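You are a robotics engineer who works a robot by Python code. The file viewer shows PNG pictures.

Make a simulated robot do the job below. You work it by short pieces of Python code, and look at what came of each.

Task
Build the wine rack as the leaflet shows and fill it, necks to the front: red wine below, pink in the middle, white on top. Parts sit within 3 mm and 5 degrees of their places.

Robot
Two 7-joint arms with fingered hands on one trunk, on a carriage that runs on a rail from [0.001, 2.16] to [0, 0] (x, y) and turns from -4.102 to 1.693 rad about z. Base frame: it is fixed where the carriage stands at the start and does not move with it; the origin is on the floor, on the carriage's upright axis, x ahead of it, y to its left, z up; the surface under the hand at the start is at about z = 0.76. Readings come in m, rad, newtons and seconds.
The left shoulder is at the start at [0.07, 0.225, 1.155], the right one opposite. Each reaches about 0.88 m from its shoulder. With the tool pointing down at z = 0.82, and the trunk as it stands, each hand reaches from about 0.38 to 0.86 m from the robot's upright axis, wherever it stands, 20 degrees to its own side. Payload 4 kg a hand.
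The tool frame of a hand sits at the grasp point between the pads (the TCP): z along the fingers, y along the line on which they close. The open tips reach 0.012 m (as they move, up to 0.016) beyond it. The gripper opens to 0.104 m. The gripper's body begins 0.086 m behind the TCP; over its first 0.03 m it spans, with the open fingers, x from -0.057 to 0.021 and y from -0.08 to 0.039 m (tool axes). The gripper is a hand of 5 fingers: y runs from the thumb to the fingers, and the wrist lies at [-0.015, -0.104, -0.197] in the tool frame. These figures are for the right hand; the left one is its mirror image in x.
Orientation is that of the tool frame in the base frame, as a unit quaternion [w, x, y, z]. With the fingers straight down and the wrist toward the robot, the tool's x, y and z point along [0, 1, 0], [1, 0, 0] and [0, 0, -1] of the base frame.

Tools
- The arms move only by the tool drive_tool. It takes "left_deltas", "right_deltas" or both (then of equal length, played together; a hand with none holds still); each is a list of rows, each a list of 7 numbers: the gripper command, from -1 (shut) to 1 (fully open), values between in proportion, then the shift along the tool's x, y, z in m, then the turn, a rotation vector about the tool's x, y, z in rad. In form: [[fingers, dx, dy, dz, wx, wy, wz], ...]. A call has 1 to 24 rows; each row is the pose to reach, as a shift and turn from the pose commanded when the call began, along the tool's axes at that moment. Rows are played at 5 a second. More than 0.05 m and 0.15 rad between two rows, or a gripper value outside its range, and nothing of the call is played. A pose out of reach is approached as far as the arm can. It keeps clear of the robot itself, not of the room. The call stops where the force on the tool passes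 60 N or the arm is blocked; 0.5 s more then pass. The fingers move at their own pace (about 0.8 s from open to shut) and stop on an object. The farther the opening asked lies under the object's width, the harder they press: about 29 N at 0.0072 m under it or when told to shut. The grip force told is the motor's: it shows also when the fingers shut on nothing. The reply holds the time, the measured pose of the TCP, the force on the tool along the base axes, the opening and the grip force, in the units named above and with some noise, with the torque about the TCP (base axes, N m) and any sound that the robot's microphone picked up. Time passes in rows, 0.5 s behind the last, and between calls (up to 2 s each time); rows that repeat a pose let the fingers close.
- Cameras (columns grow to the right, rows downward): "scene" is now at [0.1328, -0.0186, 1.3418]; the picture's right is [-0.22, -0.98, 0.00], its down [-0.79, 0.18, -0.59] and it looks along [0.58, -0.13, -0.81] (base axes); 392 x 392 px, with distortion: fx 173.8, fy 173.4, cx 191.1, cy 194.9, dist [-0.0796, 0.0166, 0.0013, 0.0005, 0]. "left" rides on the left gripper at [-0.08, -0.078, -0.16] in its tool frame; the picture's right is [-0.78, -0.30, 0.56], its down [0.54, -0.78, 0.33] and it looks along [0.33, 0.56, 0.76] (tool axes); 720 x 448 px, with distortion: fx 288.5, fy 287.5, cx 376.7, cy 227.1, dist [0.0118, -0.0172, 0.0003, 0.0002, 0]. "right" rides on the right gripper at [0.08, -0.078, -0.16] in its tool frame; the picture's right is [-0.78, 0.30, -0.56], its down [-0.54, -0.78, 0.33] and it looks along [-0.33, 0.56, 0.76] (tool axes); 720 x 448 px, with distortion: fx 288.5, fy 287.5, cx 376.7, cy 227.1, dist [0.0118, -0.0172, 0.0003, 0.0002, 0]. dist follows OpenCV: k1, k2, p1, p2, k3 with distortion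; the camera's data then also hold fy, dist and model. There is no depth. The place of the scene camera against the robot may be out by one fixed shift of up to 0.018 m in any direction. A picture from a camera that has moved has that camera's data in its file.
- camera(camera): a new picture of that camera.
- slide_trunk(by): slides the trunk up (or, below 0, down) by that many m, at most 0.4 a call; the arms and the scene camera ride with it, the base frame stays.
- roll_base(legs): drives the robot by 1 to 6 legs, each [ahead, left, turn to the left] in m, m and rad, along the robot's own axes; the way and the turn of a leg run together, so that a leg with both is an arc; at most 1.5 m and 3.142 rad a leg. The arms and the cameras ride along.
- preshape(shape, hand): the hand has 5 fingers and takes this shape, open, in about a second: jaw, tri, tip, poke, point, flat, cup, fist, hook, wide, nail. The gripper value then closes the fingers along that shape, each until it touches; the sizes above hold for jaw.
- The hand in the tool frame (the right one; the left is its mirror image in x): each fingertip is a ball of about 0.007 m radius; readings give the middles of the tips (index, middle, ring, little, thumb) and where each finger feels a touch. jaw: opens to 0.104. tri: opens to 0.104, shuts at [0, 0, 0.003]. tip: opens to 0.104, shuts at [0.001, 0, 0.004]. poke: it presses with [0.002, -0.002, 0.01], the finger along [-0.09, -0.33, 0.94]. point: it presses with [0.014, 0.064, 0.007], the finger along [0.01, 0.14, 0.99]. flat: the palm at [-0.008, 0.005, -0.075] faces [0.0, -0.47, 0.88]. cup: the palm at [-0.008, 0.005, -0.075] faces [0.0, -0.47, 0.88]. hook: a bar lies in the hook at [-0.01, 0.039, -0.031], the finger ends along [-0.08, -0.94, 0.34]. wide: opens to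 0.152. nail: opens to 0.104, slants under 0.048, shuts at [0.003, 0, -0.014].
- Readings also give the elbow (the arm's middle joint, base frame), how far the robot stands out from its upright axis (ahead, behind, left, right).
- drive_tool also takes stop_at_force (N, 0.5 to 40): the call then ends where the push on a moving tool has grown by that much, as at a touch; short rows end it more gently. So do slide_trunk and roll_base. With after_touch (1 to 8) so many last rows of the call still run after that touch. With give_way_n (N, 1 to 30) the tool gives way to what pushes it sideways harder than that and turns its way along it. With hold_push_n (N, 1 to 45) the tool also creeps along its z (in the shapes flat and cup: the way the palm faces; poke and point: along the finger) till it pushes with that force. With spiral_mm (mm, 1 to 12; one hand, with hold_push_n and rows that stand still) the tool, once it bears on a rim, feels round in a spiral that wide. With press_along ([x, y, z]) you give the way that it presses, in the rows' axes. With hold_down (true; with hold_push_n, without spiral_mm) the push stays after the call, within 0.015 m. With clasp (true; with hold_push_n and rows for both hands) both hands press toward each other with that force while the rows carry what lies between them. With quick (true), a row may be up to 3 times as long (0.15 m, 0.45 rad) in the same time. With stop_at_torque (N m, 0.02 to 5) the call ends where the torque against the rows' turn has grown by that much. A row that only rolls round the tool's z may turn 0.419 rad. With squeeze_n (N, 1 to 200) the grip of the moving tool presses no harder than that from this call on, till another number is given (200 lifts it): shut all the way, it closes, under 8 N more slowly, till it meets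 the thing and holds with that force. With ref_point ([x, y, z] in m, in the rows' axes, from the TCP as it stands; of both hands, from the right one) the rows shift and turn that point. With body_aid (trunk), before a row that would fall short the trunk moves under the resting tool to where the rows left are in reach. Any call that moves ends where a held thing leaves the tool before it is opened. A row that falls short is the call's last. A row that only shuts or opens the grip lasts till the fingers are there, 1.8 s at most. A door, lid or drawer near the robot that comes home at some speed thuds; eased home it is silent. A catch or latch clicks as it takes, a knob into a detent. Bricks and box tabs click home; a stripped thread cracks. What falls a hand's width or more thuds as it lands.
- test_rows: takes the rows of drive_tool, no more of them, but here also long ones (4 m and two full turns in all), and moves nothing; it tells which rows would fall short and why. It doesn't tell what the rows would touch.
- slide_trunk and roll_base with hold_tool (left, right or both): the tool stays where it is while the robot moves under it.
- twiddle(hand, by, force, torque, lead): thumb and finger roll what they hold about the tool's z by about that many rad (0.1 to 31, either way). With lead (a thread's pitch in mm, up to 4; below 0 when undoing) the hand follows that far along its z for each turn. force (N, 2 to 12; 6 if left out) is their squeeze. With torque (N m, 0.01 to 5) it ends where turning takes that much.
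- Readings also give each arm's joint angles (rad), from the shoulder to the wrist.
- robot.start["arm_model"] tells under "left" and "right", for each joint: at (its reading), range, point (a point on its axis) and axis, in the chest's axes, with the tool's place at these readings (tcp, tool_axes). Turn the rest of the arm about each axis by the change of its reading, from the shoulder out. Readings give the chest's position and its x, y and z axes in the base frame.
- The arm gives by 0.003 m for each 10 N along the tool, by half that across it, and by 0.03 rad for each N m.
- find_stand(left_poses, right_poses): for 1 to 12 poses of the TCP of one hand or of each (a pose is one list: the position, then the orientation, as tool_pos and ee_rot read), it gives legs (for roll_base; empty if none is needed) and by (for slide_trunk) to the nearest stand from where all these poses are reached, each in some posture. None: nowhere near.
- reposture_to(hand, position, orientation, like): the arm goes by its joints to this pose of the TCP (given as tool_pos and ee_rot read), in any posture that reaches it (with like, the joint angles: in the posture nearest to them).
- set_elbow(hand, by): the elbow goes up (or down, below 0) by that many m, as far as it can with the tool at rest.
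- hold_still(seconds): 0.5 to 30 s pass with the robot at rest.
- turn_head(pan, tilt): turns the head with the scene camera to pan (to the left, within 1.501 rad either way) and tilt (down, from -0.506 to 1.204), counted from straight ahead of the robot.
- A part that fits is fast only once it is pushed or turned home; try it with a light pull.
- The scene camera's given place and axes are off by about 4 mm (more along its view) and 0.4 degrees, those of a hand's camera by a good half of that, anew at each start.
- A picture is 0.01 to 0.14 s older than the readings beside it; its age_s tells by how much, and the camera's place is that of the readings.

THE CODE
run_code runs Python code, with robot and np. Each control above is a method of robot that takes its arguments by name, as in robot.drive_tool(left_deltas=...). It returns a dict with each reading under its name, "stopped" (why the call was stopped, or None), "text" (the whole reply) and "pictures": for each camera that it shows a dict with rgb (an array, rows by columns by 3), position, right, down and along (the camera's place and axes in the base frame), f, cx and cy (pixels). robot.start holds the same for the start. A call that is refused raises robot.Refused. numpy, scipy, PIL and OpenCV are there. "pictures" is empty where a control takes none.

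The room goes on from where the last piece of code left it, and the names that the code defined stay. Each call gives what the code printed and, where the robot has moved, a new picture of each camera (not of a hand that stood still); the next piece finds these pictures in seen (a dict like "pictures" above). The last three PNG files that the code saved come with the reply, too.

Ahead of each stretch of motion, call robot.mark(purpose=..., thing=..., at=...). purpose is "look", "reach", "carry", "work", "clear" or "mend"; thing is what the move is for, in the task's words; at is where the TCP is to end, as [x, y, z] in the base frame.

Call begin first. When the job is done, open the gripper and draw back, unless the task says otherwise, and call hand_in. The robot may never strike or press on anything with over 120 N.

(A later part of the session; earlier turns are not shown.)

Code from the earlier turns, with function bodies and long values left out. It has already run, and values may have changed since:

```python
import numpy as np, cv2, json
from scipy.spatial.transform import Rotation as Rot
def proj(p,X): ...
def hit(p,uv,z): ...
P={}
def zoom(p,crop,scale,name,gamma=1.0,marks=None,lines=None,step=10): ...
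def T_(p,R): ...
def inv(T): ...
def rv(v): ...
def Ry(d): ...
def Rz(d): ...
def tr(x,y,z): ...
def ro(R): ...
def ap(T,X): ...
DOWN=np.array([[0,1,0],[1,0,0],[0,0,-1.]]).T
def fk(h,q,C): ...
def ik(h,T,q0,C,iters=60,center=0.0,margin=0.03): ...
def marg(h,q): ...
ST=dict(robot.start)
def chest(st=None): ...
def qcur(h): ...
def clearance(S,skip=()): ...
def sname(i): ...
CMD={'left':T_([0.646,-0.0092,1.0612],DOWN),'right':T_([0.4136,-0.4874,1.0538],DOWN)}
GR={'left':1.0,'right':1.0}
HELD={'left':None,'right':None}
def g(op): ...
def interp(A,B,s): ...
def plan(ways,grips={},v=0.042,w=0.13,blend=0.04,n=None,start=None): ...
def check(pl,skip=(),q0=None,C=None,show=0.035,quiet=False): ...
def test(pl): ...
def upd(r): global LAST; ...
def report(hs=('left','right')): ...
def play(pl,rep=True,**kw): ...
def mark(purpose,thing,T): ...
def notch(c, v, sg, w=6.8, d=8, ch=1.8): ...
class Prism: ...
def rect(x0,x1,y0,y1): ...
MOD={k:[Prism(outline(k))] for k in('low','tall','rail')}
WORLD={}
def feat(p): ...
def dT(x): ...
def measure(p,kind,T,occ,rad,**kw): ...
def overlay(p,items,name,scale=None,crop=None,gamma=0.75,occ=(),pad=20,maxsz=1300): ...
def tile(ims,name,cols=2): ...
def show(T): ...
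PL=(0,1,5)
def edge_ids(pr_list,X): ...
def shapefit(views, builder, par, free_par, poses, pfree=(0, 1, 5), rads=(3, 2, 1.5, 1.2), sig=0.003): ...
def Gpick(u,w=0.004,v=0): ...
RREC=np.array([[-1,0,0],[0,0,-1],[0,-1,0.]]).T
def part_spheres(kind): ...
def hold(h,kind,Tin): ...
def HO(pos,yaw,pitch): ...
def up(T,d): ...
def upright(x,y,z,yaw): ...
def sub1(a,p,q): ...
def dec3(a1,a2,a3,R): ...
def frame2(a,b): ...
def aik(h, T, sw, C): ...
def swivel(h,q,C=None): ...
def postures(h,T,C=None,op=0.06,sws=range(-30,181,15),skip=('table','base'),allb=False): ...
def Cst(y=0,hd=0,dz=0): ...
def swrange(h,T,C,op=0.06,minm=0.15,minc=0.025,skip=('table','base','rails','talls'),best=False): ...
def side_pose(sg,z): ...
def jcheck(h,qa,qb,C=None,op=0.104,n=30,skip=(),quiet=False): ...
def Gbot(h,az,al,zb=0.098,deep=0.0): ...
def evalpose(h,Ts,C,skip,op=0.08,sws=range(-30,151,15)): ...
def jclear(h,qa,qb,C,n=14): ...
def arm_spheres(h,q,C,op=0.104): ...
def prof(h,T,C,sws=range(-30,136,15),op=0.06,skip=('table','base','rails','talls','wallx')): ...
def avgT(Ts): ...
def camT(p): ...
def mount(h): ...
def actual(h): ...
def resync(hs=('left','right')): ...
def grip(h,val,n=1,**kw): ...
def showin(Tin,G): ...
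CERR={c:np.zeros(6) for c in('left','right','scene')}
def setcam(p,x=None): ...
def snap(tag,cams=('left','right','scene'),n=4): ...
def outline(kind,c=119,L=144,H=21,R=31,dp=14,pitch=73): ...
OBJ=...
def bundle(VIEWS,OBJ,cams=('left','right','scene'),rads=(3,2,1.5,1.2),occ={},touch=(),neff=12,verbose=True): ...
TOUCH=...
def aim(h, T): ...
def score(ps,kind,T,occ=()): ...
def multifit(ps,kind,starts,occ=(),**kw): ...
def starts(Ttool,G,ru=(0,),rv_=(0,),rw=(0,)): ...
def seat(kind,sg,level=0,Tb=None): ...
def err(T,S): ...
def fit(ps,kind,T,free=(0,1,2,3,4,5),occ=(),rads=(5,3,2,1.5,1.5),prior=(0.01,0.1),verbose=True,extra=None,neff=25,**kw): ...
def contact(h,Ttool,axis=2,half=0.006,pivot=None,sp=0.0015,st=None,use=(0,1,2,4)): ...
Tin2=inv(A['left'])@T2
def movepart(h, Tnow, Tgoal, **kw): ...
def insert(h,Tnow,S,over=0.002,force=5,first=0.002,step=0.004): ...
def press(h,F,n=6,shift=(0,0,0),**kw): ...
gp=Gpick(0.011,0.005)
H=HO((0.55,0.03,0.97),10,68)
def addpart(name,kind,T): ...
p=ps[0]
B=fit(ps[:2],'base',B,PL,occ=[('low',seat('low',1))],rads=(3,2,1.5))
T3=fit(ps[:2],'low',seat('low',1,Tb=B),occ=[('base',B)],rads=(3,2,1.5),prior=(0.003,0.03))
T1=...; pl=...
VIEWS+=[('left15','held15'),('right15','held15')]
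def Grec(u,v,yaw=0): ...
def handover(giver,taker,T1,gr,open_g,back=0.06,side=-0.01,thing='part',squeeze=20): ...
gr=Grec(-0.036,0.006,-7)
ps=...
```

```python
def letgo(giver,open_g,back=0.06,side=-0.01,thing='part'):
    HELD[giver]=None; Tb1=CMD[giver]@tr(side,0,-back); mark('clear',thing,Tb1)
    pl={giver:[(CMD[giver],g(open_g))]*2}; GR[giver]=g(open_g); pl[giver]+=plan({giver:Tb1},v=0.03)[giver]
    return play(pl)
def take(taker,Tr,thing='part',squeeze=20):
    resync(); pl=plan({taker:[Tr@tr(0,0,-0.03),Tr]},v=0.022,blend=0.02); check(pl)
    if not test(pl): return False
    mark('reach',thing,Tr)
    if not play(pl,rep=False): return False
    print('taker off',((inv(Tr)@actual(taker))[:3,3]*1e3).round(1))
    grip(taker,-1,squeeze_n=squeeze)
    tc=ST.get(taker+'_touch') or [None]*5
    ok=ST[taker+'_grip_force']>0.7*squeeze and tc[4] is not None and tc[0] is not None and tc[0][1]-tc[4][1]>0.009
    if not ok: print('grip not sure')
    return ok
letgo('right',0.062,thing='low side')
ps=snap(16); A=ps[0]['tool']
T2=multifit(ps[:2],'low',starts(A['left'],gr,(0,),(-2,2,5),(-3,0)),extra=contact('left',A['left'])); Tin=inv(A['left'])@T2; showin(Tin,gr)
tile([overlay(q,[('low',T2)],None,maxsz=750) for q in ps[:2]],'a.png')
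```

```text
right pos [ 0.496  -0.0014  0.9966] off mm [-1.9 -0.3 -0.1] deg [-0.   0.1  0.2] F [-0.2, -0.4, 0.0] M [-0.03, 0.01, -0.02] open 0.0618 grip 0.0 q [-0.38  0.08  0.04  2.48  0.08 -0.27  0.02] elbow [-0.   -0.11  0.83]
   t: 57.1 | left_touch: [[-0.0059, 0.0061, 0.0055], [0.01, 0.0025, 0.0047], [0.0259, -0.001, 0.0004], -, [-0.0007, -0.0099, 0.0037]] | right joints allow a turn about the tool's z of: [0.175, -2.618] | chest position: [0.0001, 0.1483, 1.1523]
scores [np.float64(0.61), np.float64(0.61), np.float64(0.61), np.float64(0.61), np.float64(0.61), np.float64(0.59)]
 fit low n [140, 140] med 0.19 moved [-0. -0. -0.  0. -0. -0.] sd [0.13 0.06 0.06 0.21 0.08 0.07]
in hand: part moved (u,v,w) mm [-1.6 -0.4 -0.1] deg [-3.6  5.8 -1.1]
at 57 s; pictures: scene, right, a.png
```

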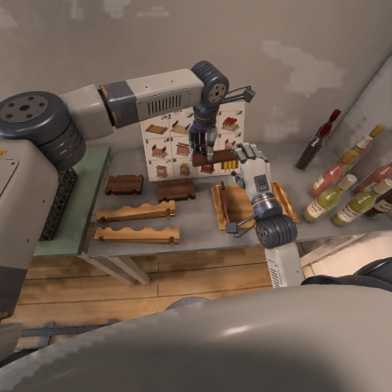

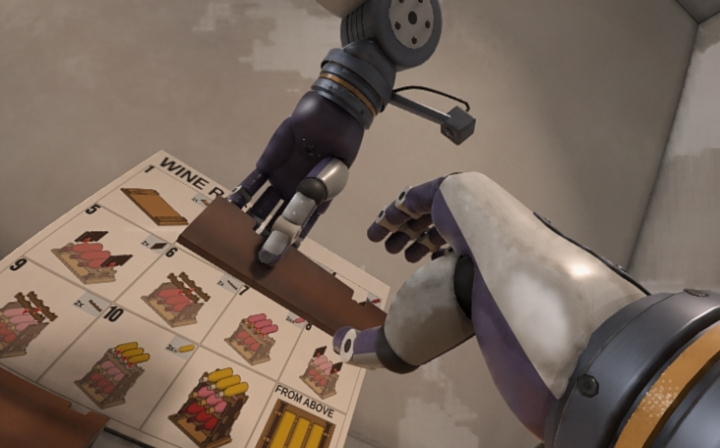

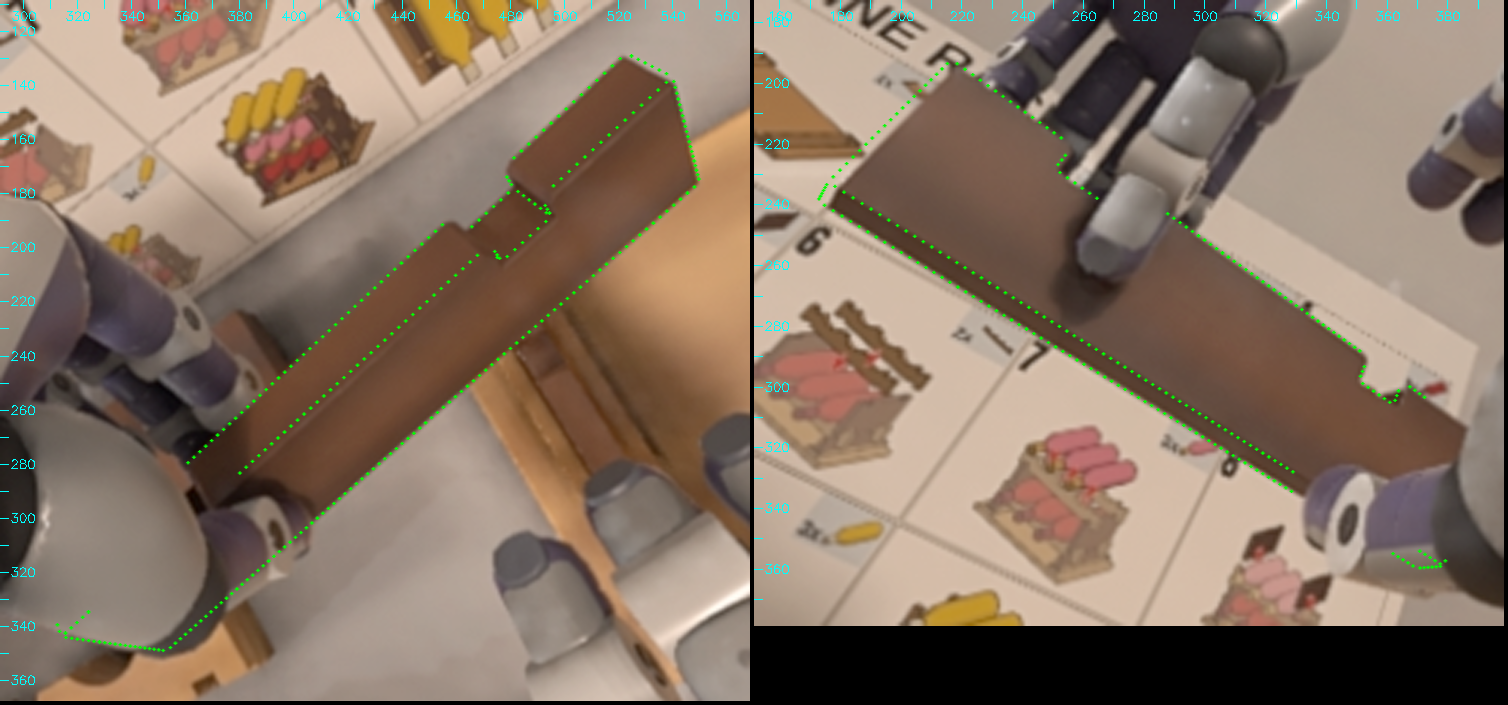

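```python
OBJ['held16']=['low',T2,range(6)]; VIEWS+=[('left16','held16'),('right16','held16')]
VIEWS+=[('left10','base'),('left11','base'),('right10','lowF'),('right14','lowF'),('left14','lowF'),('left14','tallA')]
occ={('left10','base'):[('low',P['left10']['tool']['left']@Tin2)],('left11','base'):[('low',P['left11']['tool']['left']@Tin2)]}
def mklow(L=0.09,H=0.02,t=0.006,w=0.0068,d=0.008,ch=0.0018,c=0.05):
    k=1e3; top=notch(-c*k,H*k,-1,w*k,d*k,ch*k)+notch(c*k,H*k,-1,w*k,d*k,ch*k)
    return [Prism(np.array([(-L*k,-H*k),(L*k,-H*k),(L*k,H*k)]+top[::-1]+[(-L*k,H*k)])*1e-3,-t,t)]
lp=dict(L=0.09,H=0.02,t=0.006,w=0.007,d=0.008,ch=0.0025,c=0.05)
vw=[(P[k],i,()) for i,o in enumerate(('held7','held9','held15','held16','held6','lowN','lowF')) for k,oo in VIEWS if oo==o and not k.startswith('scene')]
bundle(VIEWS,OBJ,touch=TOUCH,occ=occ,rads=(4,2.5,1.5,1.2))
lp2,_=shapefit(vw,mklow,lp,list(lp),[OBJ[o][1] for o in('held7','held9','held15','held16','held6','lowN','lowF')],pfree=range(6),rads=(2,1.5))
for o in OBJ: print(o,show(OBJ[o][1]))
tile([zoom(P['right7'],(280,190,350,250),10,None,0.7),zoom(P['right10'],(250,200,310,255),10,None,0.7)],'a.png')
```

```text
left [-0.78 -0.49 -0.79] [ 0.07 -0.01 -0.16] sd [0.25 0.37 0.19]
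right [0.69 0.78 1.53] [ 0.22  0.15 -0.15] sd [0.21 0.2  0.16]
scene [ -7.02   2.49 -10.9 ] [-0.13  0.08 -0.25] sd [1.99 2.11 1.  ]
right0/base:0.60 left0/base:0.40 left1/base:0.52 right2/base:0.63 right3/base:0.11 right4/base:0.52 right5/base:0.41 left5/base:0.81 left6/base:0.55 scene0/base:0.38 scene1/base:0.38 scene2/base:0.40 right0/lowN:0.12 left0/lowN:0.13 right2/lowN:0.32 right3/lowN:0.20 right4/lowN:0.44 right5/lowN:0.20 left5/lowN:0.19 scene0/lowN:0.13 scene1/lowN:0.15 scene2/lowN:0.21 right0/lowF:0.12 left0/lowF:0.32 right2/lowF:0.20 right3/lowF:0.14 right4/lowF:0.74 right5/lowF:0.45 left5/lowF:0.26 left6/lowF:0.12 scene0/lowF:0.38 scene1/lowF:0.21 scene2/lowF:0.22 left7/held7:0.18 right7/held7:0.31 left6/held6:0.30 right6/held6:0.11 left0/tallA:0.25 left1/tallA:0.70 left5/tallA:0.55 right2/tallA:0.53 scene1/tallA:0.28 scene2/tallA:0.18 left9/held9:0.13 right9/held9:0.29 left15/held15:0.12 right15/held15:0.24 left16/held16:0.11 right16/held16:0.21 left10/base:0.84 left11/base:0.62 right10/lowF:1.11 right14/lowF:0.28 left14/lowF:0.15 left14/tallA:0.46
touch mm [0.7, 0.9, -0.2, 0.2, -0.3, -0.5, -0.5, 0.0]
{'L': np.float64(89.9), 'H': np.float64(19.8), 't': np.float64(6.4), 'w': np.float64(7.4), 'd': np.float64(7.9), 'ch': np.float64(2.5), 'c': np.float64(50.1)} med 0.17
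base [ 0.4854 -0.1242  0.76  ] yaw 89.98
lowN [ 0.6423 -0.2478  0.766 ] yaw 9.88
lowF [ 0.7748 -0.2677  0.766 ] yaw -11.71
held7 [0.5567 0.0378 1.0338] yaw 12.55
held6 [ 0.6413 -0.2481  0.7676] yaw 7.37
tallA [0.5749 0.1807 0.778 ] yaw 3.90
held9 [0.5604 0.0386 1.0288] yaw 6.91
held15 [0.5518 0.0314 0.9709] yaw 6.34
held16 [0.5499 0.0314 0.969 ] yaw 4.74
at 57 s; pictures: a.png
```

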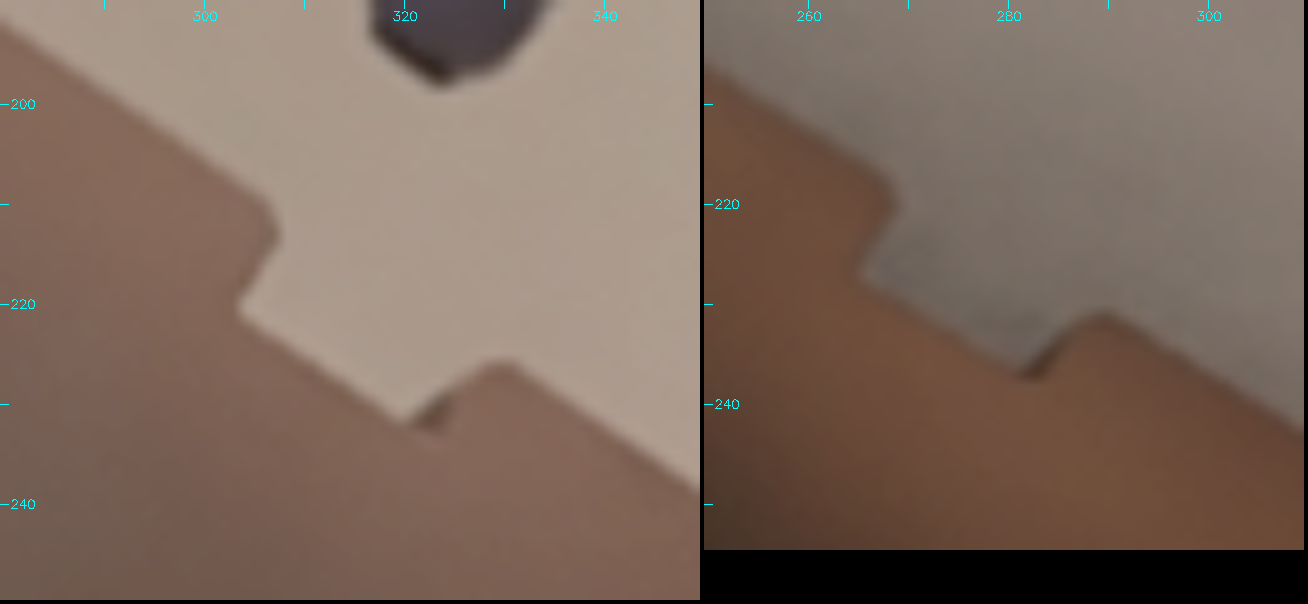

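```python
for a,b in(('left5','left6'),('left6','left7'),('left14','left15'),('right7','right8'),('right0','right0')):
    D=inv(P[a]['T0'])@P[b]['T0']; print(a,b,(D[:3,3]*1e3).round(2),np.degrees(Rot.from_matrix(D[:3,:3]).as_rotvec()).round(3))
def shift(a,b,crop):
    A,B_=[cv2.cvtColor(P[k]['rgb'][crop[1]:crop[3],crop[0]:crop[2]],cv2.COLOR_RGB2GRAY).astype(np.float32) for k in(a,b)]
    w=np.eye(2,3,dtype=np.float32); cc,w=cv2.findTransformECC(A,B_,w,cv2.MOTION_TRANSLATION,(3,100,1e-6)); X=hit(P[a],((crop[0]+crop[2])/2,(crop[1]+crop[3])/2),0.85)
    print(a,b,'seen',w[:,2].round(2),'told',(proj(P[b],X)-proj(P[a],X)).round(2))
shift('left5','left6',(400,40,540,140)); shift('left6','left7',(400,40,540,140)); shift('left14','left15',(380,20,540,140))
TH=0.0063
def notch(c,v,sg,w=7.4,d=8,ch=2.5): return [(c-w-ch,v),(c-w,v+sg*ch),(c-w,v+sg*d),(c+w,v+sg*d),(c+w,v+sg*ch),(c+w+ch,v)]
for k in('low','tall','rail'): MOD[k]=[Prism(outline(k),-TH,TH)]
T2=fit([P['left16'],P['right16']],'low',OBJ['held16'][1],extra=contact('left',A['left'])); Tin=inv(A['left'])@T2; showin(Tin,gr); hold('left','low',Tin); piv=ap(inv(Tin),[0,0,0.003])
def turned(deg,dy=0):
    C0=chest(); c=C0[:3,3]*[1,1,0]; return tr(0,dy,0)@tr(*c)@ro(Rz(deg))@tr(*-c)
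Tp=seat('low',-1)@inv(Tin)
for deg,dy in((-30,0),(-22,-0.05),(-10,-0.15)):
    M=turned(deg,dy); print('---',deg,dy,(M@CMD['right'])[:3,3],(M@CMD['left'])[:3,3])
    for h in('left','right'):
        S_=arm_spheres(h,qcur(h),M@chest(),0.06)
        if h=='left': S_=np.vstack([S_,np.c_[ap(M@CMD[h],HELD[h][:,:3]),HELD[h][:,3]]])
        print(h,sorted([(round(v[0],3),k,sname(v[1])) for k,v in clearance(S_).items()])[:2])
    pl=plan({'left':[up(Tp,0.12),up(Tp,0.02)],'right':M@CMD['right']},start={h:M@CMD[h] for h in CMD},blend=0.08); check(pl,C=M@chest(),show=0.05)
```

```text
left5 left6 [ 0.07 -0.41  0.85] [0.129 0.119 0.008]
left6 left7 [ 0.35 -0.24 -0.04] [-0.006 -0.015  0.012]
left14 left15 [ 0.23  0.2  -0.22] [ 0.046 -0.007  0.073]
right7 right8 [0.36 0.19 0.61] [-0.09  -0.178  0.067]
right0 right0 [0. 0. 0.] [0. 0. 0.]
left5 left6 seen [0.43 0.6 ] told [-0.64  0.87]
left6 left7 seen [ 0.13 -0.08] told [-0.19  0.11]
left14 left15 seen [-0.32  0.03] told [-0.42  0.11]
 fit low n [163, 147] med 0.27 moved [-0.2  0.  -0.   0.9 -0.  -0. ] sd [0.12 0.07 0.07 0.22 0.08 0.08]
in hand: part moved (u,v,w) mm [-3.5 -0.3 -0.2] deg [-2.8  5.8 -1.1]
--- -30 0 [ 0.3565 -0.23    0.9967] [ 0.4342 -0.1983  0.977 ]
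left [(0.003, 'w1', 'held'), (0.111, 'w2', 'held')]
right [(0.075, 'w1', 'finger2.0'), (0.165, 'w2', 'finger3.0')]
rows 15 self (0.048, 'thumb.3', 'finger0.0', 0)
  left margin 0.25 err 0.0000 0.000 q [ 1.24 -0.16 -1.34  0.63  1.66 -0.94 -0.82] elbow [0.42 0.14 1.05]
  right margin 0.04 err 0.0000 0.000 q [-0.37  0.09  0.03  2.47  0.03 -0.27  0.07] elbow [-0.13 -0.08  0.83]
  near: [('l', 'w1', 0.003, 'held', 0), ('l', 'base', 0.008, 'held', 14), ('l', 'table', 0.03, 'held', 14)]
--- -22 -0.05 [ 0.4057 -0.2267  0.9967] [ 0.4782 -0.1845  0.977 ]
left [(0.033, 'w1', 'held'), (0.109, 'p1', 'held')]
right [(0.06, 'w1', 'finger3.0'), (0.161, 'w2', 'finger3.0')]
rows 16 self (0.046, 'thumb.3', 'finger0.0', 0)
  left margin 0.20 err 0.0000 0.000 q [ 1.23 -0.2  -1.36  0.68  1.66 -0.98 -0.86] elbow [0.4  0.14 1.05]
  right margin 0.04 err 0.0000 0.000 q [-0.37  0.09  0.03  2.47  0.03 -0.27  0.07] elbow [-0.1  -0.14  0.83]
  near: [('l', 'base', 0.008, 'held', 15), ('l', 'w1', 0.014, 'held', 4), ('l', 'table', 0.03, 'held', 15)]
--- -10 -0.15 [ 0.4644 -0.2353  0.9967] [ 0.5266 -0.1789  0.977 ]
left [(0.092, 'w1', 'held'), (0.097, 'p1', 'held')]
right [(0.049, 'w1', 'palm'), (0.135, 'p1', 'finger3.0')]
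rows 17 self (0.013, 'palm', 'finger0.0', 12)
  left margin 0.22 err 0.0000 0.000 q [ 1.2  -0.18 -1.39  0.85  1.67 -1.03 -0.91] elbow [0.39 0.13 1.04]
  right margin 0.04 err 0.0000 0.000 q [-0.37  0.09  0.03  2.47  0.03 -0.27  0.07] elbow [-0.04 -0.26  0.83]
  near: [('l', 'base', 0.008, 'held', 16), ('l', 'w1', 0.02, 'held', 8), ('l', 'table', 0.03, 'held', 16), ('r', 'w1', 0.049, 'palm', 0)]
at 57 s; pictures: none, as the robot has not moved
```

```python
def check(pl,skip=(),q0=None,C=None,show=0.035,quiet=False,other=None):
    C=chest() if C is None else C; q={h:(q0 or {}).get(h,qcur(h)) for h in('left','right')}; worst={}; n=len(next(iter(pl.values()))); info={h:[9,0,0] for h in pl}; self_=(9,)
    for i in range(n):
        SS={}
        for h in('left','right'):
            if h in pl:
                T,gr=pl[h][i]; q[h],ep,er,pts=ik(h,T,q[h],C,iters=12,center=0.02); info[h]=[min(info[h][0],marg(h,q[h]).min()),max(info[h][1],ep),max(info[h][2],er)]
            else: T,gr=fk(h,q[h],C)[0],GR[h]
            S=arm_spheres(h,q[h],C,max((gr+1)*0.052,0.012) if HELD[h] is None else ST[h+'_opening']+0.005)
            if HELD[h] is not None: S=np.vstack([S,np.c_[ap(T,HELD[h][:,:3]),HELD[h][:,3]]])
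            SS[h]=S
            if h in pl:
                for k,(d,j) in clearance(S,skip).items():
                    if d<worst.get((h,k),(9,))[0]: worst[(h,k)]=(d,sname(j),i)
        d=np.linalg.norm(SS['left'][:,None,:3]-SS['right'][None,:,:3],axis=2)-SS['left'][:,None,3]-SS['right'][None,:,3]
        a,b=np.unravel_index(d.argmin(),d.shape)
        if d.min()<self_[0]: self_=(round(float(d.min()),3),sname(a),sname(b),i)
    global CHK; CHK=dict(self_=self_,worst=worst,info=info)
    if not quiet:
        print('rows',n,'self',self_)
        for h in pl: print(' ',h,'margin %.2f err %.4f %.3f'%tuple(info[h]),'q',q[h].round(2),'sw %.0f'%swivel(h,q[h]),'elbow',fk(h,q[h],C)[1][3].round(2))
        print('  near:',[(k[0][0],k[1],round(v[0],3),v[1],v[2]) for k,v in sorted(worst.items(),key=lambda kv:kv[1][0]) if v[0]<show])
    return q
M=turned(-30); Cc=M@chest(); q0=qcur('left')
for s in np.linspace(0,1,8): q0=ik('left',CMD['left'],q0,turned(-30*s)@chest())[0]
print(q0.round(2))
mid=T_([0.53,-0.13,0.92],interp(CMD['left'],Tp,0.65)[:3,:3])
pl=plan({'left':[mid,up(Tp,0.065),up(Tp,0.02)]},blend=0.08); check(pl,C=Cc,q0={'left':q0},show=0.06)
if CHK['self_'][0]>0.03:
    mark('carry','low side',Tp)
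    r=robot.roll_base(legs=[[0,0,float(np.radians(-30))]],hold_tool='left'); upd(r); CMD['right']=M@CMD['right']; report(); print(ST['robot x, y, heading'])
```

```text
[ 1.77  0.65 -1.7   1.74  1.5  -1.5   1.52]
rows 17 self (0.074, 'held', 'thumb.0', 11)
  left margin 0.25 err 0.0000 0.000 q [ 1.25 -0.15 -1.38  0.63  1.69 -0.93 -0.82] sw 71 elbow [0.42 0.14 1.05]
  near: [('l', 'base', 0.008, 'held', 16), ('l', 'table', 0.03, 'held', 16), ('l', 'w1', 0.053, 'held', 15)]
left pos [0.5484 0.0632 0.9748] off mm [-0.9 -2.  -2.2] deg [-0.  -0.2 -0.4] F [0.0, -1.2, -0.5] M [0.05, 0.01, -0.03] open 0.0028 grip 20.6 q [ 1.75  0.65 -1.69  1.75  1.48 -1.5   1.53] elbow [0.48 0.4  1.2 ]
right pos [ 0.3525 -0.2319  0.9951] off mm [-4.  -1.9 -1.6] deg [ 0.1  0.2 -0.2] F [0.5, -0.8, 0.3] M [0.0, -0.01, -0.06] open 0.0618 grip 0.0 q [-0.39  0.08  0.03  2.47  0.08 -0.25  0.02] elbow [-0.13 -0.07  0.84]
   t: 61.9 | left_touch: [[-0.0006, 0.0058, 0.0045], [0.0101, 0.0037, 0.005], [0.0265, 0.0002, 0.0001], -, [0.0031, -0.0107, 0.0032]] | chest position: [0.0006, 0.1495, 1.1573]
[-0.0025, 0.1461, -0.392]
at 62 s; pictures: scene, right, left
```

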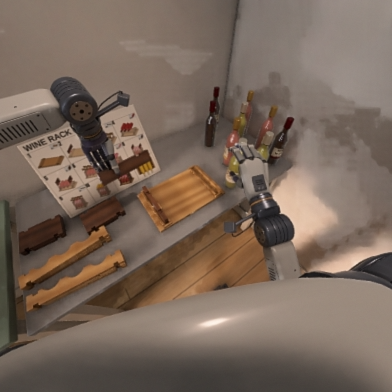

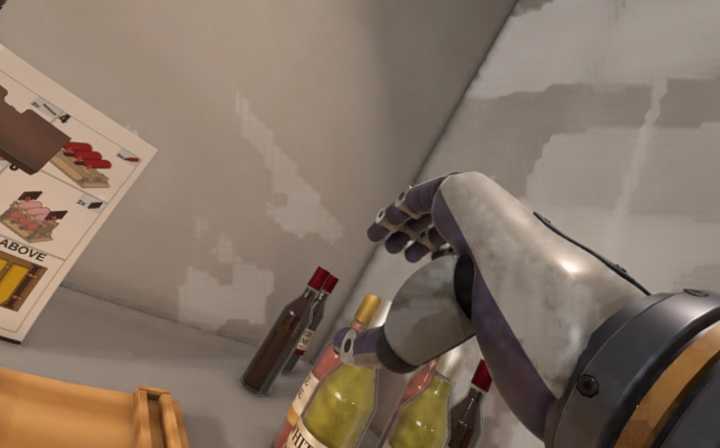

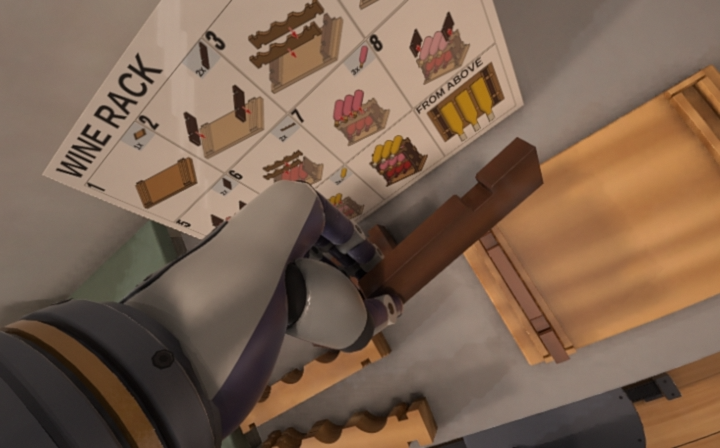

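```python
print(ST['left_fingertips'])
ps=snap(17); A=ps[0]['tool']
T2=multifit(ps,'low',[A['left']@tr(d,0,0)@Tin for d in(0,0.003,0.006)],extra=contact('left',A['left'])); Tin=inv(A['left'])@T2; showin(Tin,gr); hold('left','low',Tin)
tile([overlay(q,[('low',T2)],None,maxsz=650) for q in ps[:2]],'a.png')
resync(); Tp=seat('low',-1)@inv(Tin)
mid=T_([0.53,-0.13,0.92],interp(CMD['left'],Tp,0.65)[:3,:3])
pl=plan({'left':[mid,up(Tp,0.07),up(Tp,0.025)]},blend=0.08); check(pl,show=0.06)
```

```text
[[-0.0007, 0.0093, 0.0052], [0.0112, 0.0078, 0.0053], [0.0269, 0.005, 0.001], [0.0426, 0.0031, -0.0116], [0.0018, -0.0134, 0.0026]]
scores [np.float64(0.46), np.float64(0.46), np.float64(0.46)]
 fit low n [153, 45, 202] med 0.59 moved [ 0.  0.  0.  0.  0. -0.] sd [0.07 0.18 0.1  0.23 0.09 0.15]
in hand: part moved (u,v,w) mm [-6.  -1.8 -1.1] deg [-3.5  6.3 -3.2]
rows 17 self (0.076, 'held', 'thumb.0', 12)
  left margin 0.25 err 0.0000 0.000 q [ 1.25 -0.15 -1.35  0.61  1.72 -0.95 -0.85] sw 70 elbow [0.42 0.14 1.06]
  near: [('l', 'base', 0.013, 'held', 16), ('l', 'table', 0.035, 'held', 16), ('l', 'w1', 0.053, 'held', 15)]
at 62 s; pictures: a.png
```

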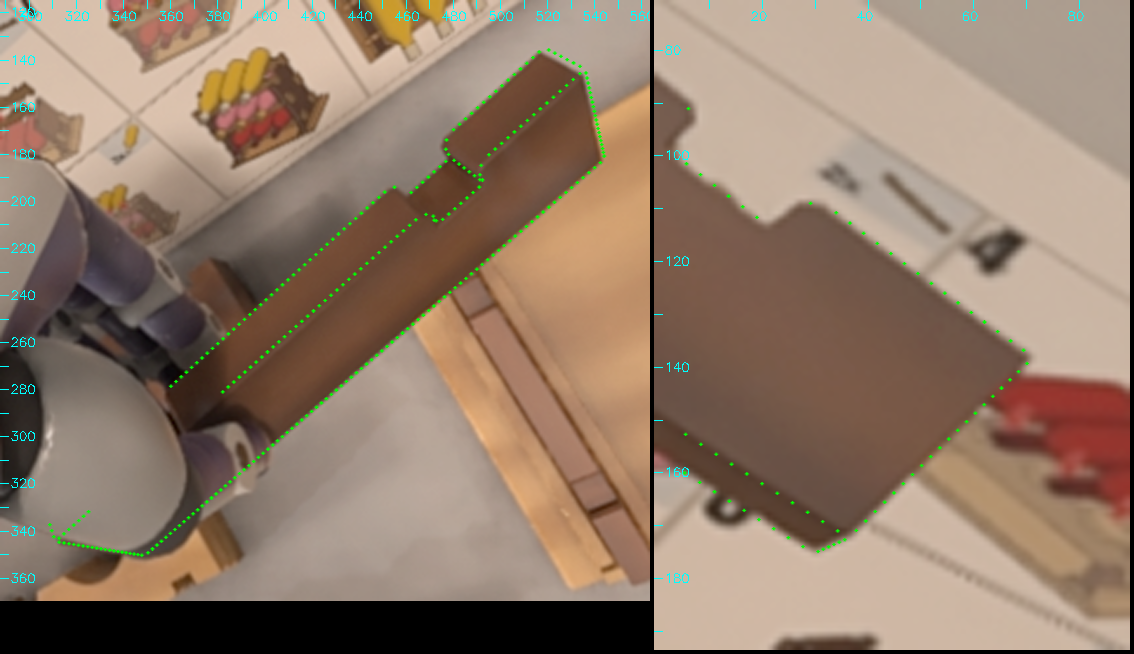

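```python
def placed(): return [v for k,v in WORLD.items()]
def look_low(tag,h,Tin,S_of,cams,piv=None,st=((0,),(0,),(0,))):
    global B
    ps=snap(tag,cams); A=ps[0]['tool']; p=ps[0]
    T=multifit(ps,'low',[A[h]@Tin@ro(rv(np.radians([a,b,c]))) for a,b,c in((0,0,0),(2,-2,0),(2,-2,-2),(0,1,-2))],extra=contact(h,A[h],pivot=piv,sp=0.002,half=TH),occ=placed())
    B=fit([p],'base',WORLD['base'][1],PL,occ=[('low',T)]+placed()[1:],rads=(5,3,2,1.5)); print(show(B)); err(T,S_of(B))
    overlay(p,[('low',T),('base',B)],'a.png',crop=(330,100,660,410)); return T,inv(A[h])@T,B
piv=ap(inv(Tin),[0,0,0.003])
if test(pl):
    play(pl)
    T2,Tin2,B=look_low(18,'left',Tin,lambda B:seat('low',-1,Tb=B),('left','right'),piv); showin(Tin2,gr)
```

```text
test: every row is in reach
left pos [ 0.5147 -0.2444  0.824 ] off mm [-1.4  2.   0.9] deg [-0.1  0.1 -0. ] F [0.0, 0.0, 0.0] M [-0.02, -0.02, 0.03] open 0.0024 grip 20.4 q [ 1.27 -0.12 -1.42  0.66  1.78 -0.93 -0.83] elbow [0.42 0.15 1.06]
   t: 65.8 | left_touch: [[-0.0034, 0.0068, 0.005], [0.0106, 0.0023, 0.0048], [0.0254, -0.0018, 0.0002], -, [0.001, -0.0086, 0.003]] | left joints allow a turn about the tool's z of: [0.175, -1.745] | chest position: [-0.0003, 0.1479, 1.1563]
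scores [np.float64(0.47), np.float64(0.46), np.float64(0.46), np.float64(0.46)]
 fit low n [117, 88] med 0.42 moved [-0. -0. -0. -0. -0. -0.] sd [0.13 0.15 0.11 0.24 0.12 0.18]
 fit base n [278] med 0.64 moved [ 1.1 -1.  -0.3] sd [0.15 0.11 0.09]
[ 0.4867 -0.1266  0.76  ] yaw 89.79
part - seat: mm [-2.6  3.9 25.5] deg [ 1.78 -1.54 -0.29]
in hand: part moved (u,v,w) mm [-5.2 -2.1 -0.9] deg [-5.4  5.7 -4.7]
at 66 s; pictures: scene, left, a.png
```

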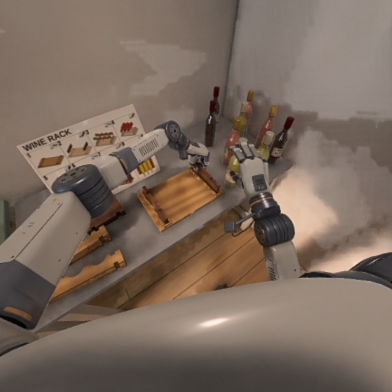

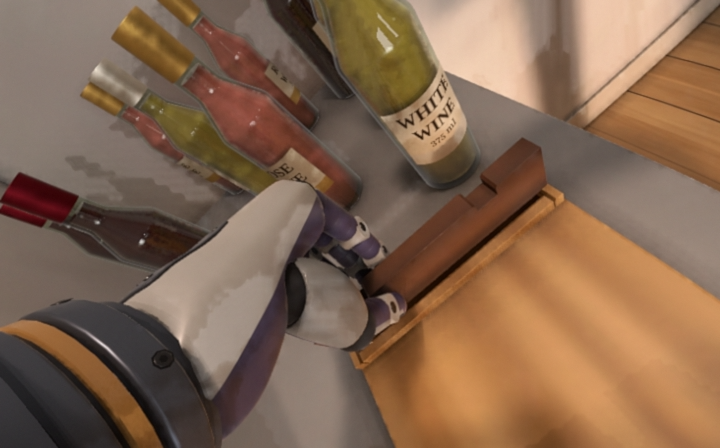

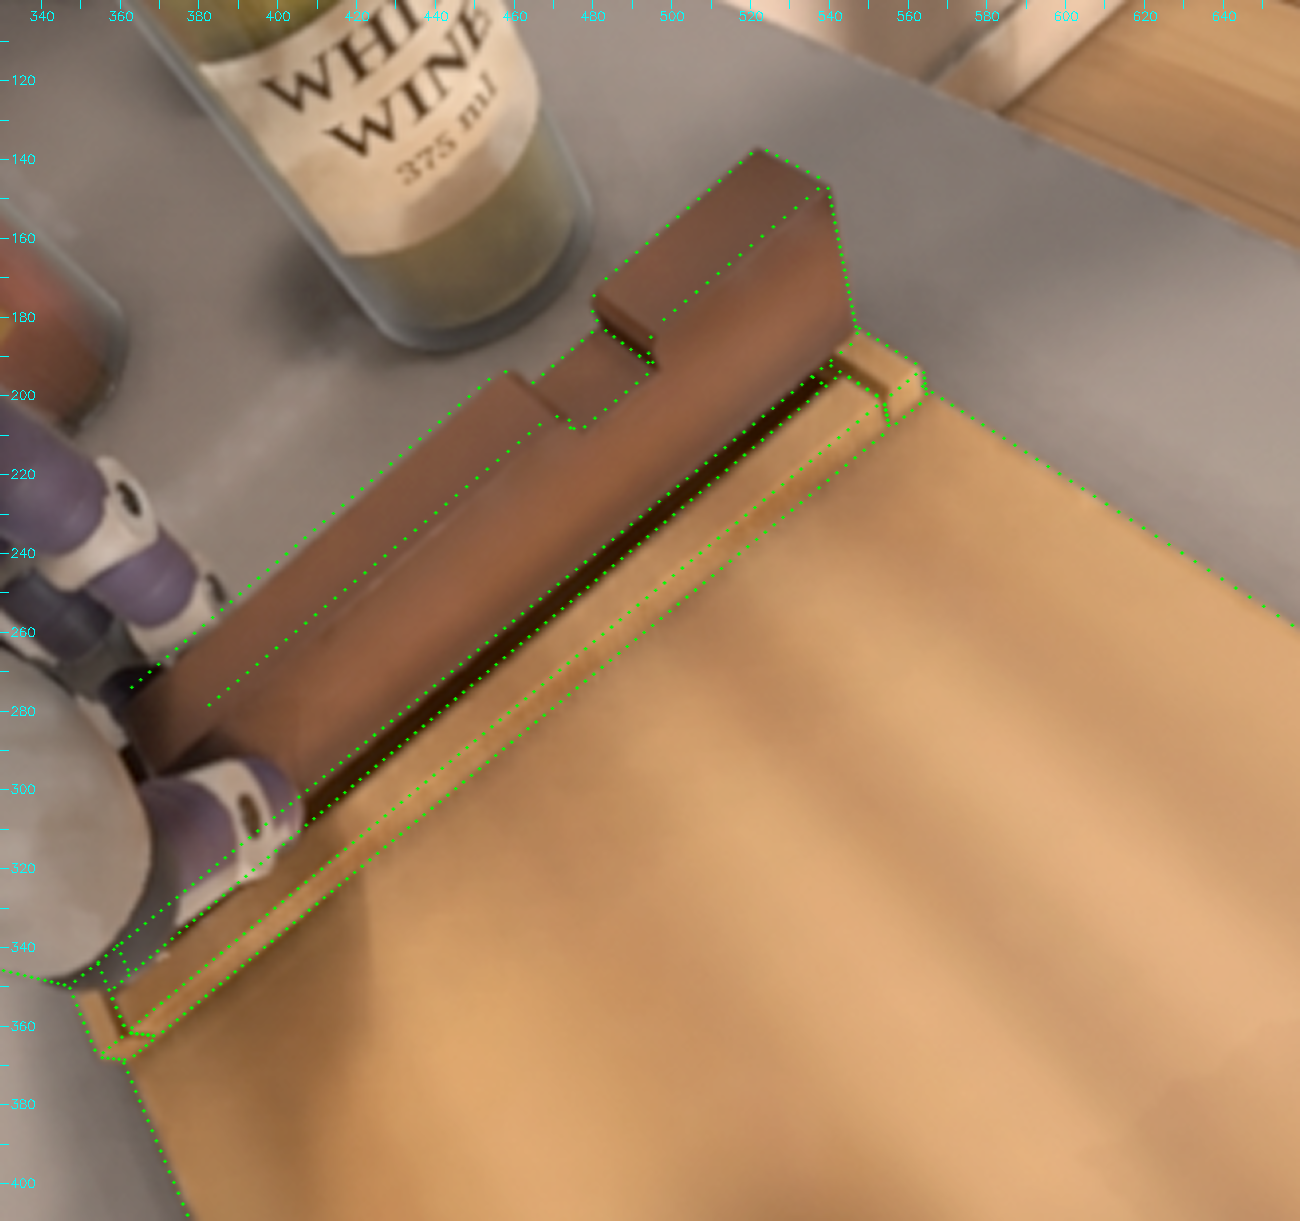

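```python
class RPrism(Prism):
    def __init__(s,poly,w0,w1,R):
        poly=np.array(poly); a=0.5*np.sum(poly[:,0]*np.roll(poly[:,1],-1)-poly[:,1]*np.roll(poly[:,0],-1))
        Prism.__init__(s,poly if a>0 else poly[::-1],w0,w1); s.R=np.array(R,float); s.E=[tuple(s.R@v for v in e) for e in s.E]
    def blocks(s,c,X): return Prism.blocks(s,s.R.T@c,X@s.R)
RX=np.array([[0,1,0],[0,0,1],[1,0,0.]]).T   # profile (y,z), along x
RY=np.array([[1,0,0],[0,0,1],[0,-1,0.]]).T  # profile (x,z), along -y
def mkbase(th=0.012,hr=0.010,gap=0.0074,wo=0.0172,L=0.091,Le=0.099,c=0.119,Y=0.154,X=0.0995,ch=0.0025):
    M=[Prism(rect(-X,X,-Y,Y),0,th)]; t=th+hr
    for cc in(-c,c):
        for s in(-1,1):
            M.append(RPrism([(cc+s*gap,th),(cc+s*wo,th),(cc+s*wo,t),(cc+s*(gap+ch),t),(cc+s*gap,t-ch)],-L,L,RX))
            M.append(RPrism([(s*L,th),(s*Le,th),(s*Le,t),(s*(L+ch),t),(s*L,t-ch)],-cc-wo,-cc+wo,RY))
    return M
bp=dict(th=0.012,hr=0.010,gap=0.0074,wo=0.0172,L=0.091,Le=0.099,c=0.119,Y=0.154,X=0.0995,ch=0.0025)
ks=['right0','left0','left1','right2','right4','right5','left5','left10','left11','left18']; oc={'left10':occ[('left10','base')],'left11':occ[('left11','base')],'left18':[('low',T2)]}
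bp,Bs=shapefit([(P[k],i,oc.get(k,())) for i,k in enumerate(ks)],mkbase,bp,['th','hr','wo','L','Le','c','Y','X','ch'],[OBJ['base'][1]]*9+[B],rads=(2,1.5,1.2),sig=0.001)
for k,b in zip(ks,Bs): print(k,show(b))
MOD['base']=mkbase(**bp)
ps=snap(19,('left','right','scene')); A=ps[0]['tool']
ex=contact('left',A['left'],pivot=piv,sp=0.002,half=TH)
Ta=fit(ps[:1],'low',T2,extra=ex,occ=placed()); Tc=fit(ps,'low',Ta,extra=ex,occ=placed(),rads=(3,2,1.5))
B=fit(ps[:1],'base',B,PL,occ=[('low',Ta)]+placed()[1:],rads=(3,2,1.5)); print(show(B)); err(Ta,seat('low',-1,Tb=B)); err(Tc,seat('low',-1,Tb=B))
tile([overlay(ps[0],[('low',Ta),('base',B)],None,crop=(340,120,580,380),maxsz=950),overlay(ps[1],[('low',Ta),('base',B)],None,crop=(100,330,240,448),maxsz=650)],'a.png')
```

```text
{'th': np.float64(11.8), 'hr': np.float64(10.3), 'gap': 7.4, 'wo': np.float64(16.9), 'L': np.float64(92.3), 'Le': np.float64(98.5), 'c': np.float64(120.6), 'Y': np.float64(155.7), 'X': np.float64(99.7), 'ch': np.float64(3.0)} med 0.17
right0 [ 0.4856 -0.1228  0.76  ] yaw 90.04
left0 [ 0.4853 -0.1251  0.76  ] yaw 89.99
left1 [ 0.4862 -0.1275  0.76  ] yaw 90.04
right2 [ 0.4849 -0.1249  0.76  ] yaw 90.01
right4 [ 0.4859 -0.1255  0.76  ] yaw 90.01
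right5 [ 0.4852 -0.1227  0.76  ] yaw 90.05
left5 [ 0.4844 -0.1251  0.76  ] yaw 90.13
left10 [ 0.4865 -0.1269  0.76  ] yaw 90.15
left11 [ 0.486  -0.1258  0.76  ] yaw 90.09
left18 [ 0.4863 -0.1257  0.76  ] yaw 90.14
 fit low n [156] med 0.17 moved [ 0.7 -2.2 -0.4  0.1  0.5  0.6] sd [0.24 0.27 0.16 0.27 0.22 0.34]
 fit low n [139, 89, 179] med 0.59 moved [-0.8  2.3  0.4  0.  -0.6 -0.5] sd [0.14 0.16 0.12 0.25 0.13 0.19]
 fit base n [210] med 0.24 moved [-0.4  0.9  0.3] sd [0.13 0.09 0.07]
[ 0.4863 -0.1257  0.76  ] yaw 90.12
part - seat: mm [-3.6  2.7 23.3] deg [ 1.69 -0.91 -0.05]
part - seat: mm [-2.9  3.1 25.6] deg [ 1.66 -1.42 -0.66]
at 66 s; pictures: a.png
```

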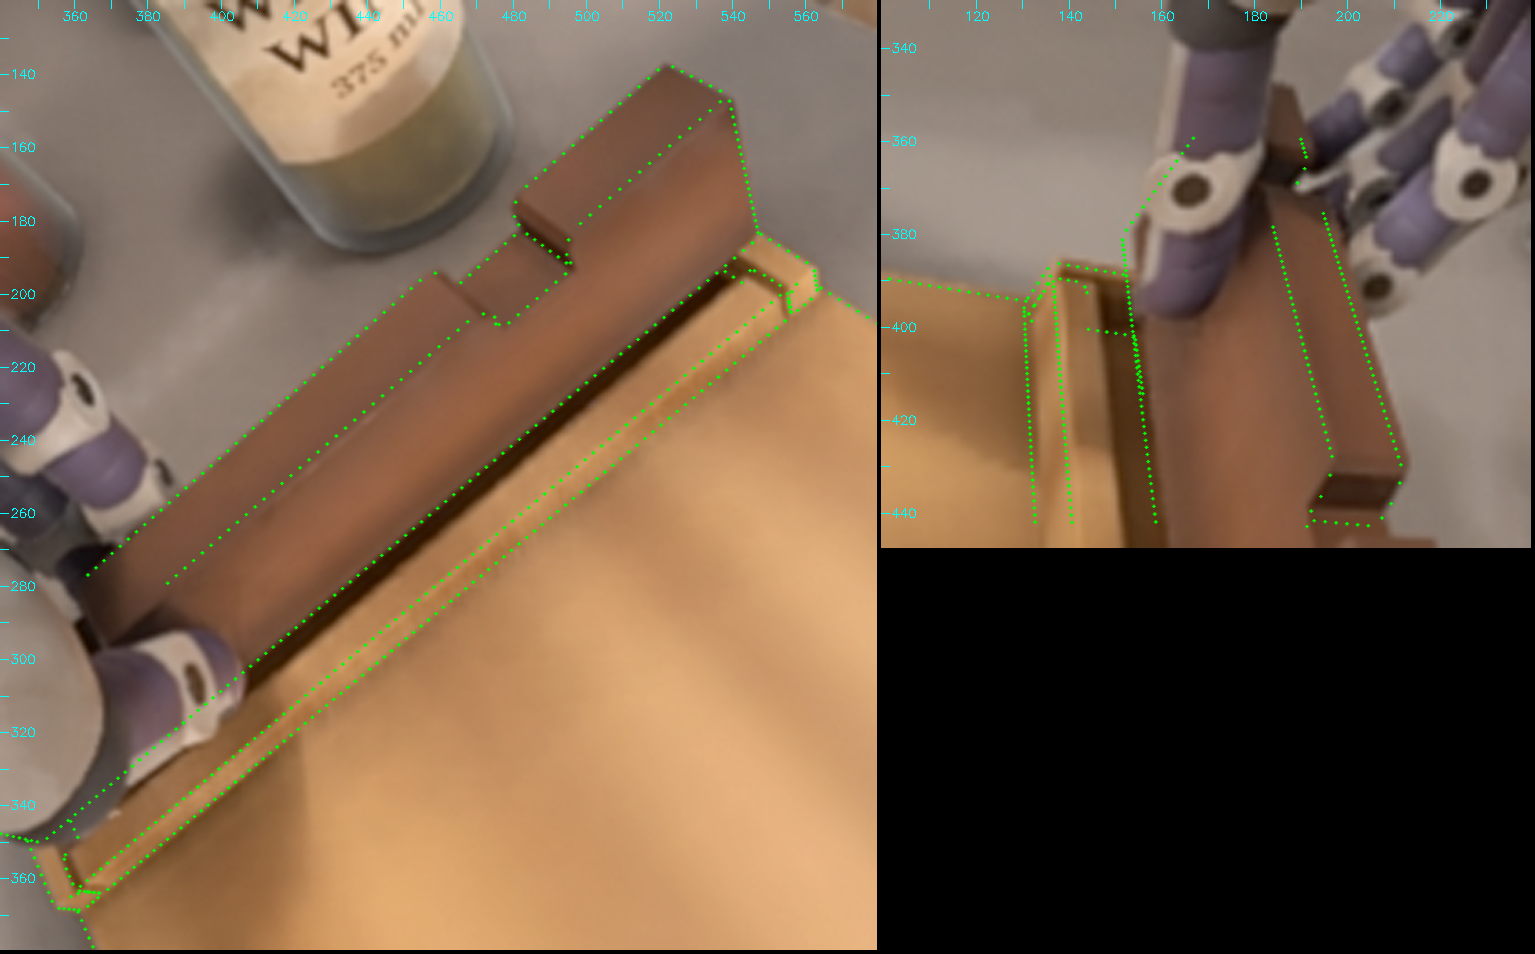

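```python
CS=0.120
bp.update(c=0.120,Y=0.155,th=0.012,hr=0.010,L=0.0918,Le=0.0988); MOD['base']=mkbase(**bp)
def seat(kind,sg,level=0,Tb=None):
    Tb=WORLD['base'][1] if Tb is None else Tb
    if kind=='low': return Tb@upright(0,sg*CS,0.012+0.02,-90)
    if kind=='rail': return Tb@upright(sg*0.05,0,0.012+0.04-0.016+0.021+0.1*level,0)
    if kind=='tall': return Tb@upright(0,sg*CS,0.012+0.04+0.01+0.045+0.1*level,90)
def joint(ps,objs,extra=None,rads=(4,2.5,1.5,1.2),neff=25,sigc=(0.0008,0.002),anchor=0,occ=(),verbose=True):
    # objs: name -> dict(kind,T,sig(6), parent=None); T is relative to the parent if there is one
    names=list(objs); n=6*len(ps)+6*len(names); x=np.zeros(n); base=[p['T0']@dT(CERR[p['cam']]) for p in ps]; qs=[dict(p) for p in ps]
    for p,q in zip(ps,qs): q['F']=feat(p)
    sig=np.concatenate([([1e-5]*6 if i==anchor else [sigc[0]*(2.5 if p['cam']=='scene' else 1.4)]*3+[sigc[1]*1.4]*3) for i,p in enumerate(ps)]+[objs[o]['sig'] for o in names]); sig=np.maximum(sig,1e-6)
    oi={o:6*len(ps)+6*i for i,o in enumerate(names)}
    def pose(x,o):
        T=objs[o]['T']@dT(x[oi[o]:oi[o]+6]); return pose(x,objs[o]['parent'])@T if objs[o].get('parent') else T
    def cam(x,i):
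        T=base[i]@dT(x[6*i:6*i+6]); qs[i].update(position=T[:3,3],right=T[:3,0],down=T[:3,1],along=T[:3,2]); return qs[i]
    for rad in rads:
        ms=[]; PO={o:pose(x,o) for o in names}
        for i in range(len(ps)):
            for o in names:
                m=measure(cam(x,i),objs[o]['kind'],PO[o],[(objs[k]['kind'],PO[k]) for k in names if k!=o]+list(occ),rad*(0.7 if ps[i]['cam']=='scene' else 1),step=0.003)
                if m is not None and len(m[0])>5: ms.append((i,o,m))
        for it in range(3):
            Hs=np.diag(1/sig**2); b=x/sig**2; med=[]
            for i,o,m in ms:
                e=lambda x: np.nan_to_num(((proj(cam(x,i),ap(pose(x,o),m[0]))-m[1])*m[2]).sum(1)); e0=e(x)
                idx=[j for j in list(range(6*i,6*i+6))+list(range(oi[o],oi[o]+6))+(list(range(oi[objs[o]['parent']],oi[objs[o]['parent']]+6)) if objs[o].get('parent') else []) if sig[j]>2e-5]
                if not idx: continue
                J=np.array([(e(x+np.eye(n)[j]*1e-5)-e0)/1e-5 for j in idx]).T; sg=max(0.3,rad/5)
                w=m[3]*min(1,neff/len(e0))*(0.5 if ps[i]['cam']=='scene' else 1)/(1+(e0/(sg*(2 if it==0 else 1.2)))**2)/sg**2
                Hs[np.ix_(idx,idx)]+=J.T@(J*w[:,None]); b[idx]+=J.T@(w*e0); med.append('%s/%s %d %.2f'%(ps[i]['cam'][0],o,len(e0),np.median(np.abs(e0))))
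            for o,f in (extra or {}).items():
                idx=list(range(oi[o],oi[o]+6)); e0=f(pose(x,o)); J=np.array([(f(pose(x+np.eye(n)[j]*1e-5,o))-e0)/1e-5 for j in idx]).T; Hs[np.ix_(idx,idx)]+=J.T@J; b[idx]+=J.T@e0
            x=x-np.linalg.solve(Hs,b)
    if verbose: print(' | '.join(med)); print(' cams',[(x[6*i:6*i+3]*1e3).round(1).tolist() for i in range(len(ps))])
    return {o:pose(x,o) for o in names},[cam(x,i) for i in range(len(ps))]
FREE=[0.008]*3+[0.08]*3; PLAN=[0.004,0.004,0,0,0,0.01]
res,qs=joint(ps,{'part':dict(kind='low',T=Ta,sig=FREE),'base':dict(kind='base',T=B,sig=PLAN),'lowL':dict(kind='low',T=inv(B)@seat('low',1,Tb=B),sig=[0.001,0.0003,0.0008,0.02,0.005,0.002],parent='base')},extra={'part':ex})
B=res['base']; T2=res['part']; print(show(B)); err(T2,seat('low',-1,Tb=B))
tile([overlay(qs[0],[('low',T2),('base',B)],None,crop=(340,120,580,380),maxsz=950),overlay(qs[1],[('low',T2),('base',B)],None,crop=(100,330,240,448),maxsz=650)],'a.png')
```

```text
l/part 153 0.29 | l/base 208 0.26 | r/part 81 0.21 | r/base 124 0.20 | s/part 166 0.40 | s/base 564 0.20 | s/lowL 196 0.39
 cams [[0.0, 0.0, 0.0], [-0.3, 0.4, -0.4], [1.7, 0.5, 0.5]]
[ 0.4864 -0.1262  0.76  ] yaw 90.11
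part - seat: mm [-3.2  4.6 24. ] deg [ 1.43 -0.65 -0.36]
at 66 s; pictures: a.png
```

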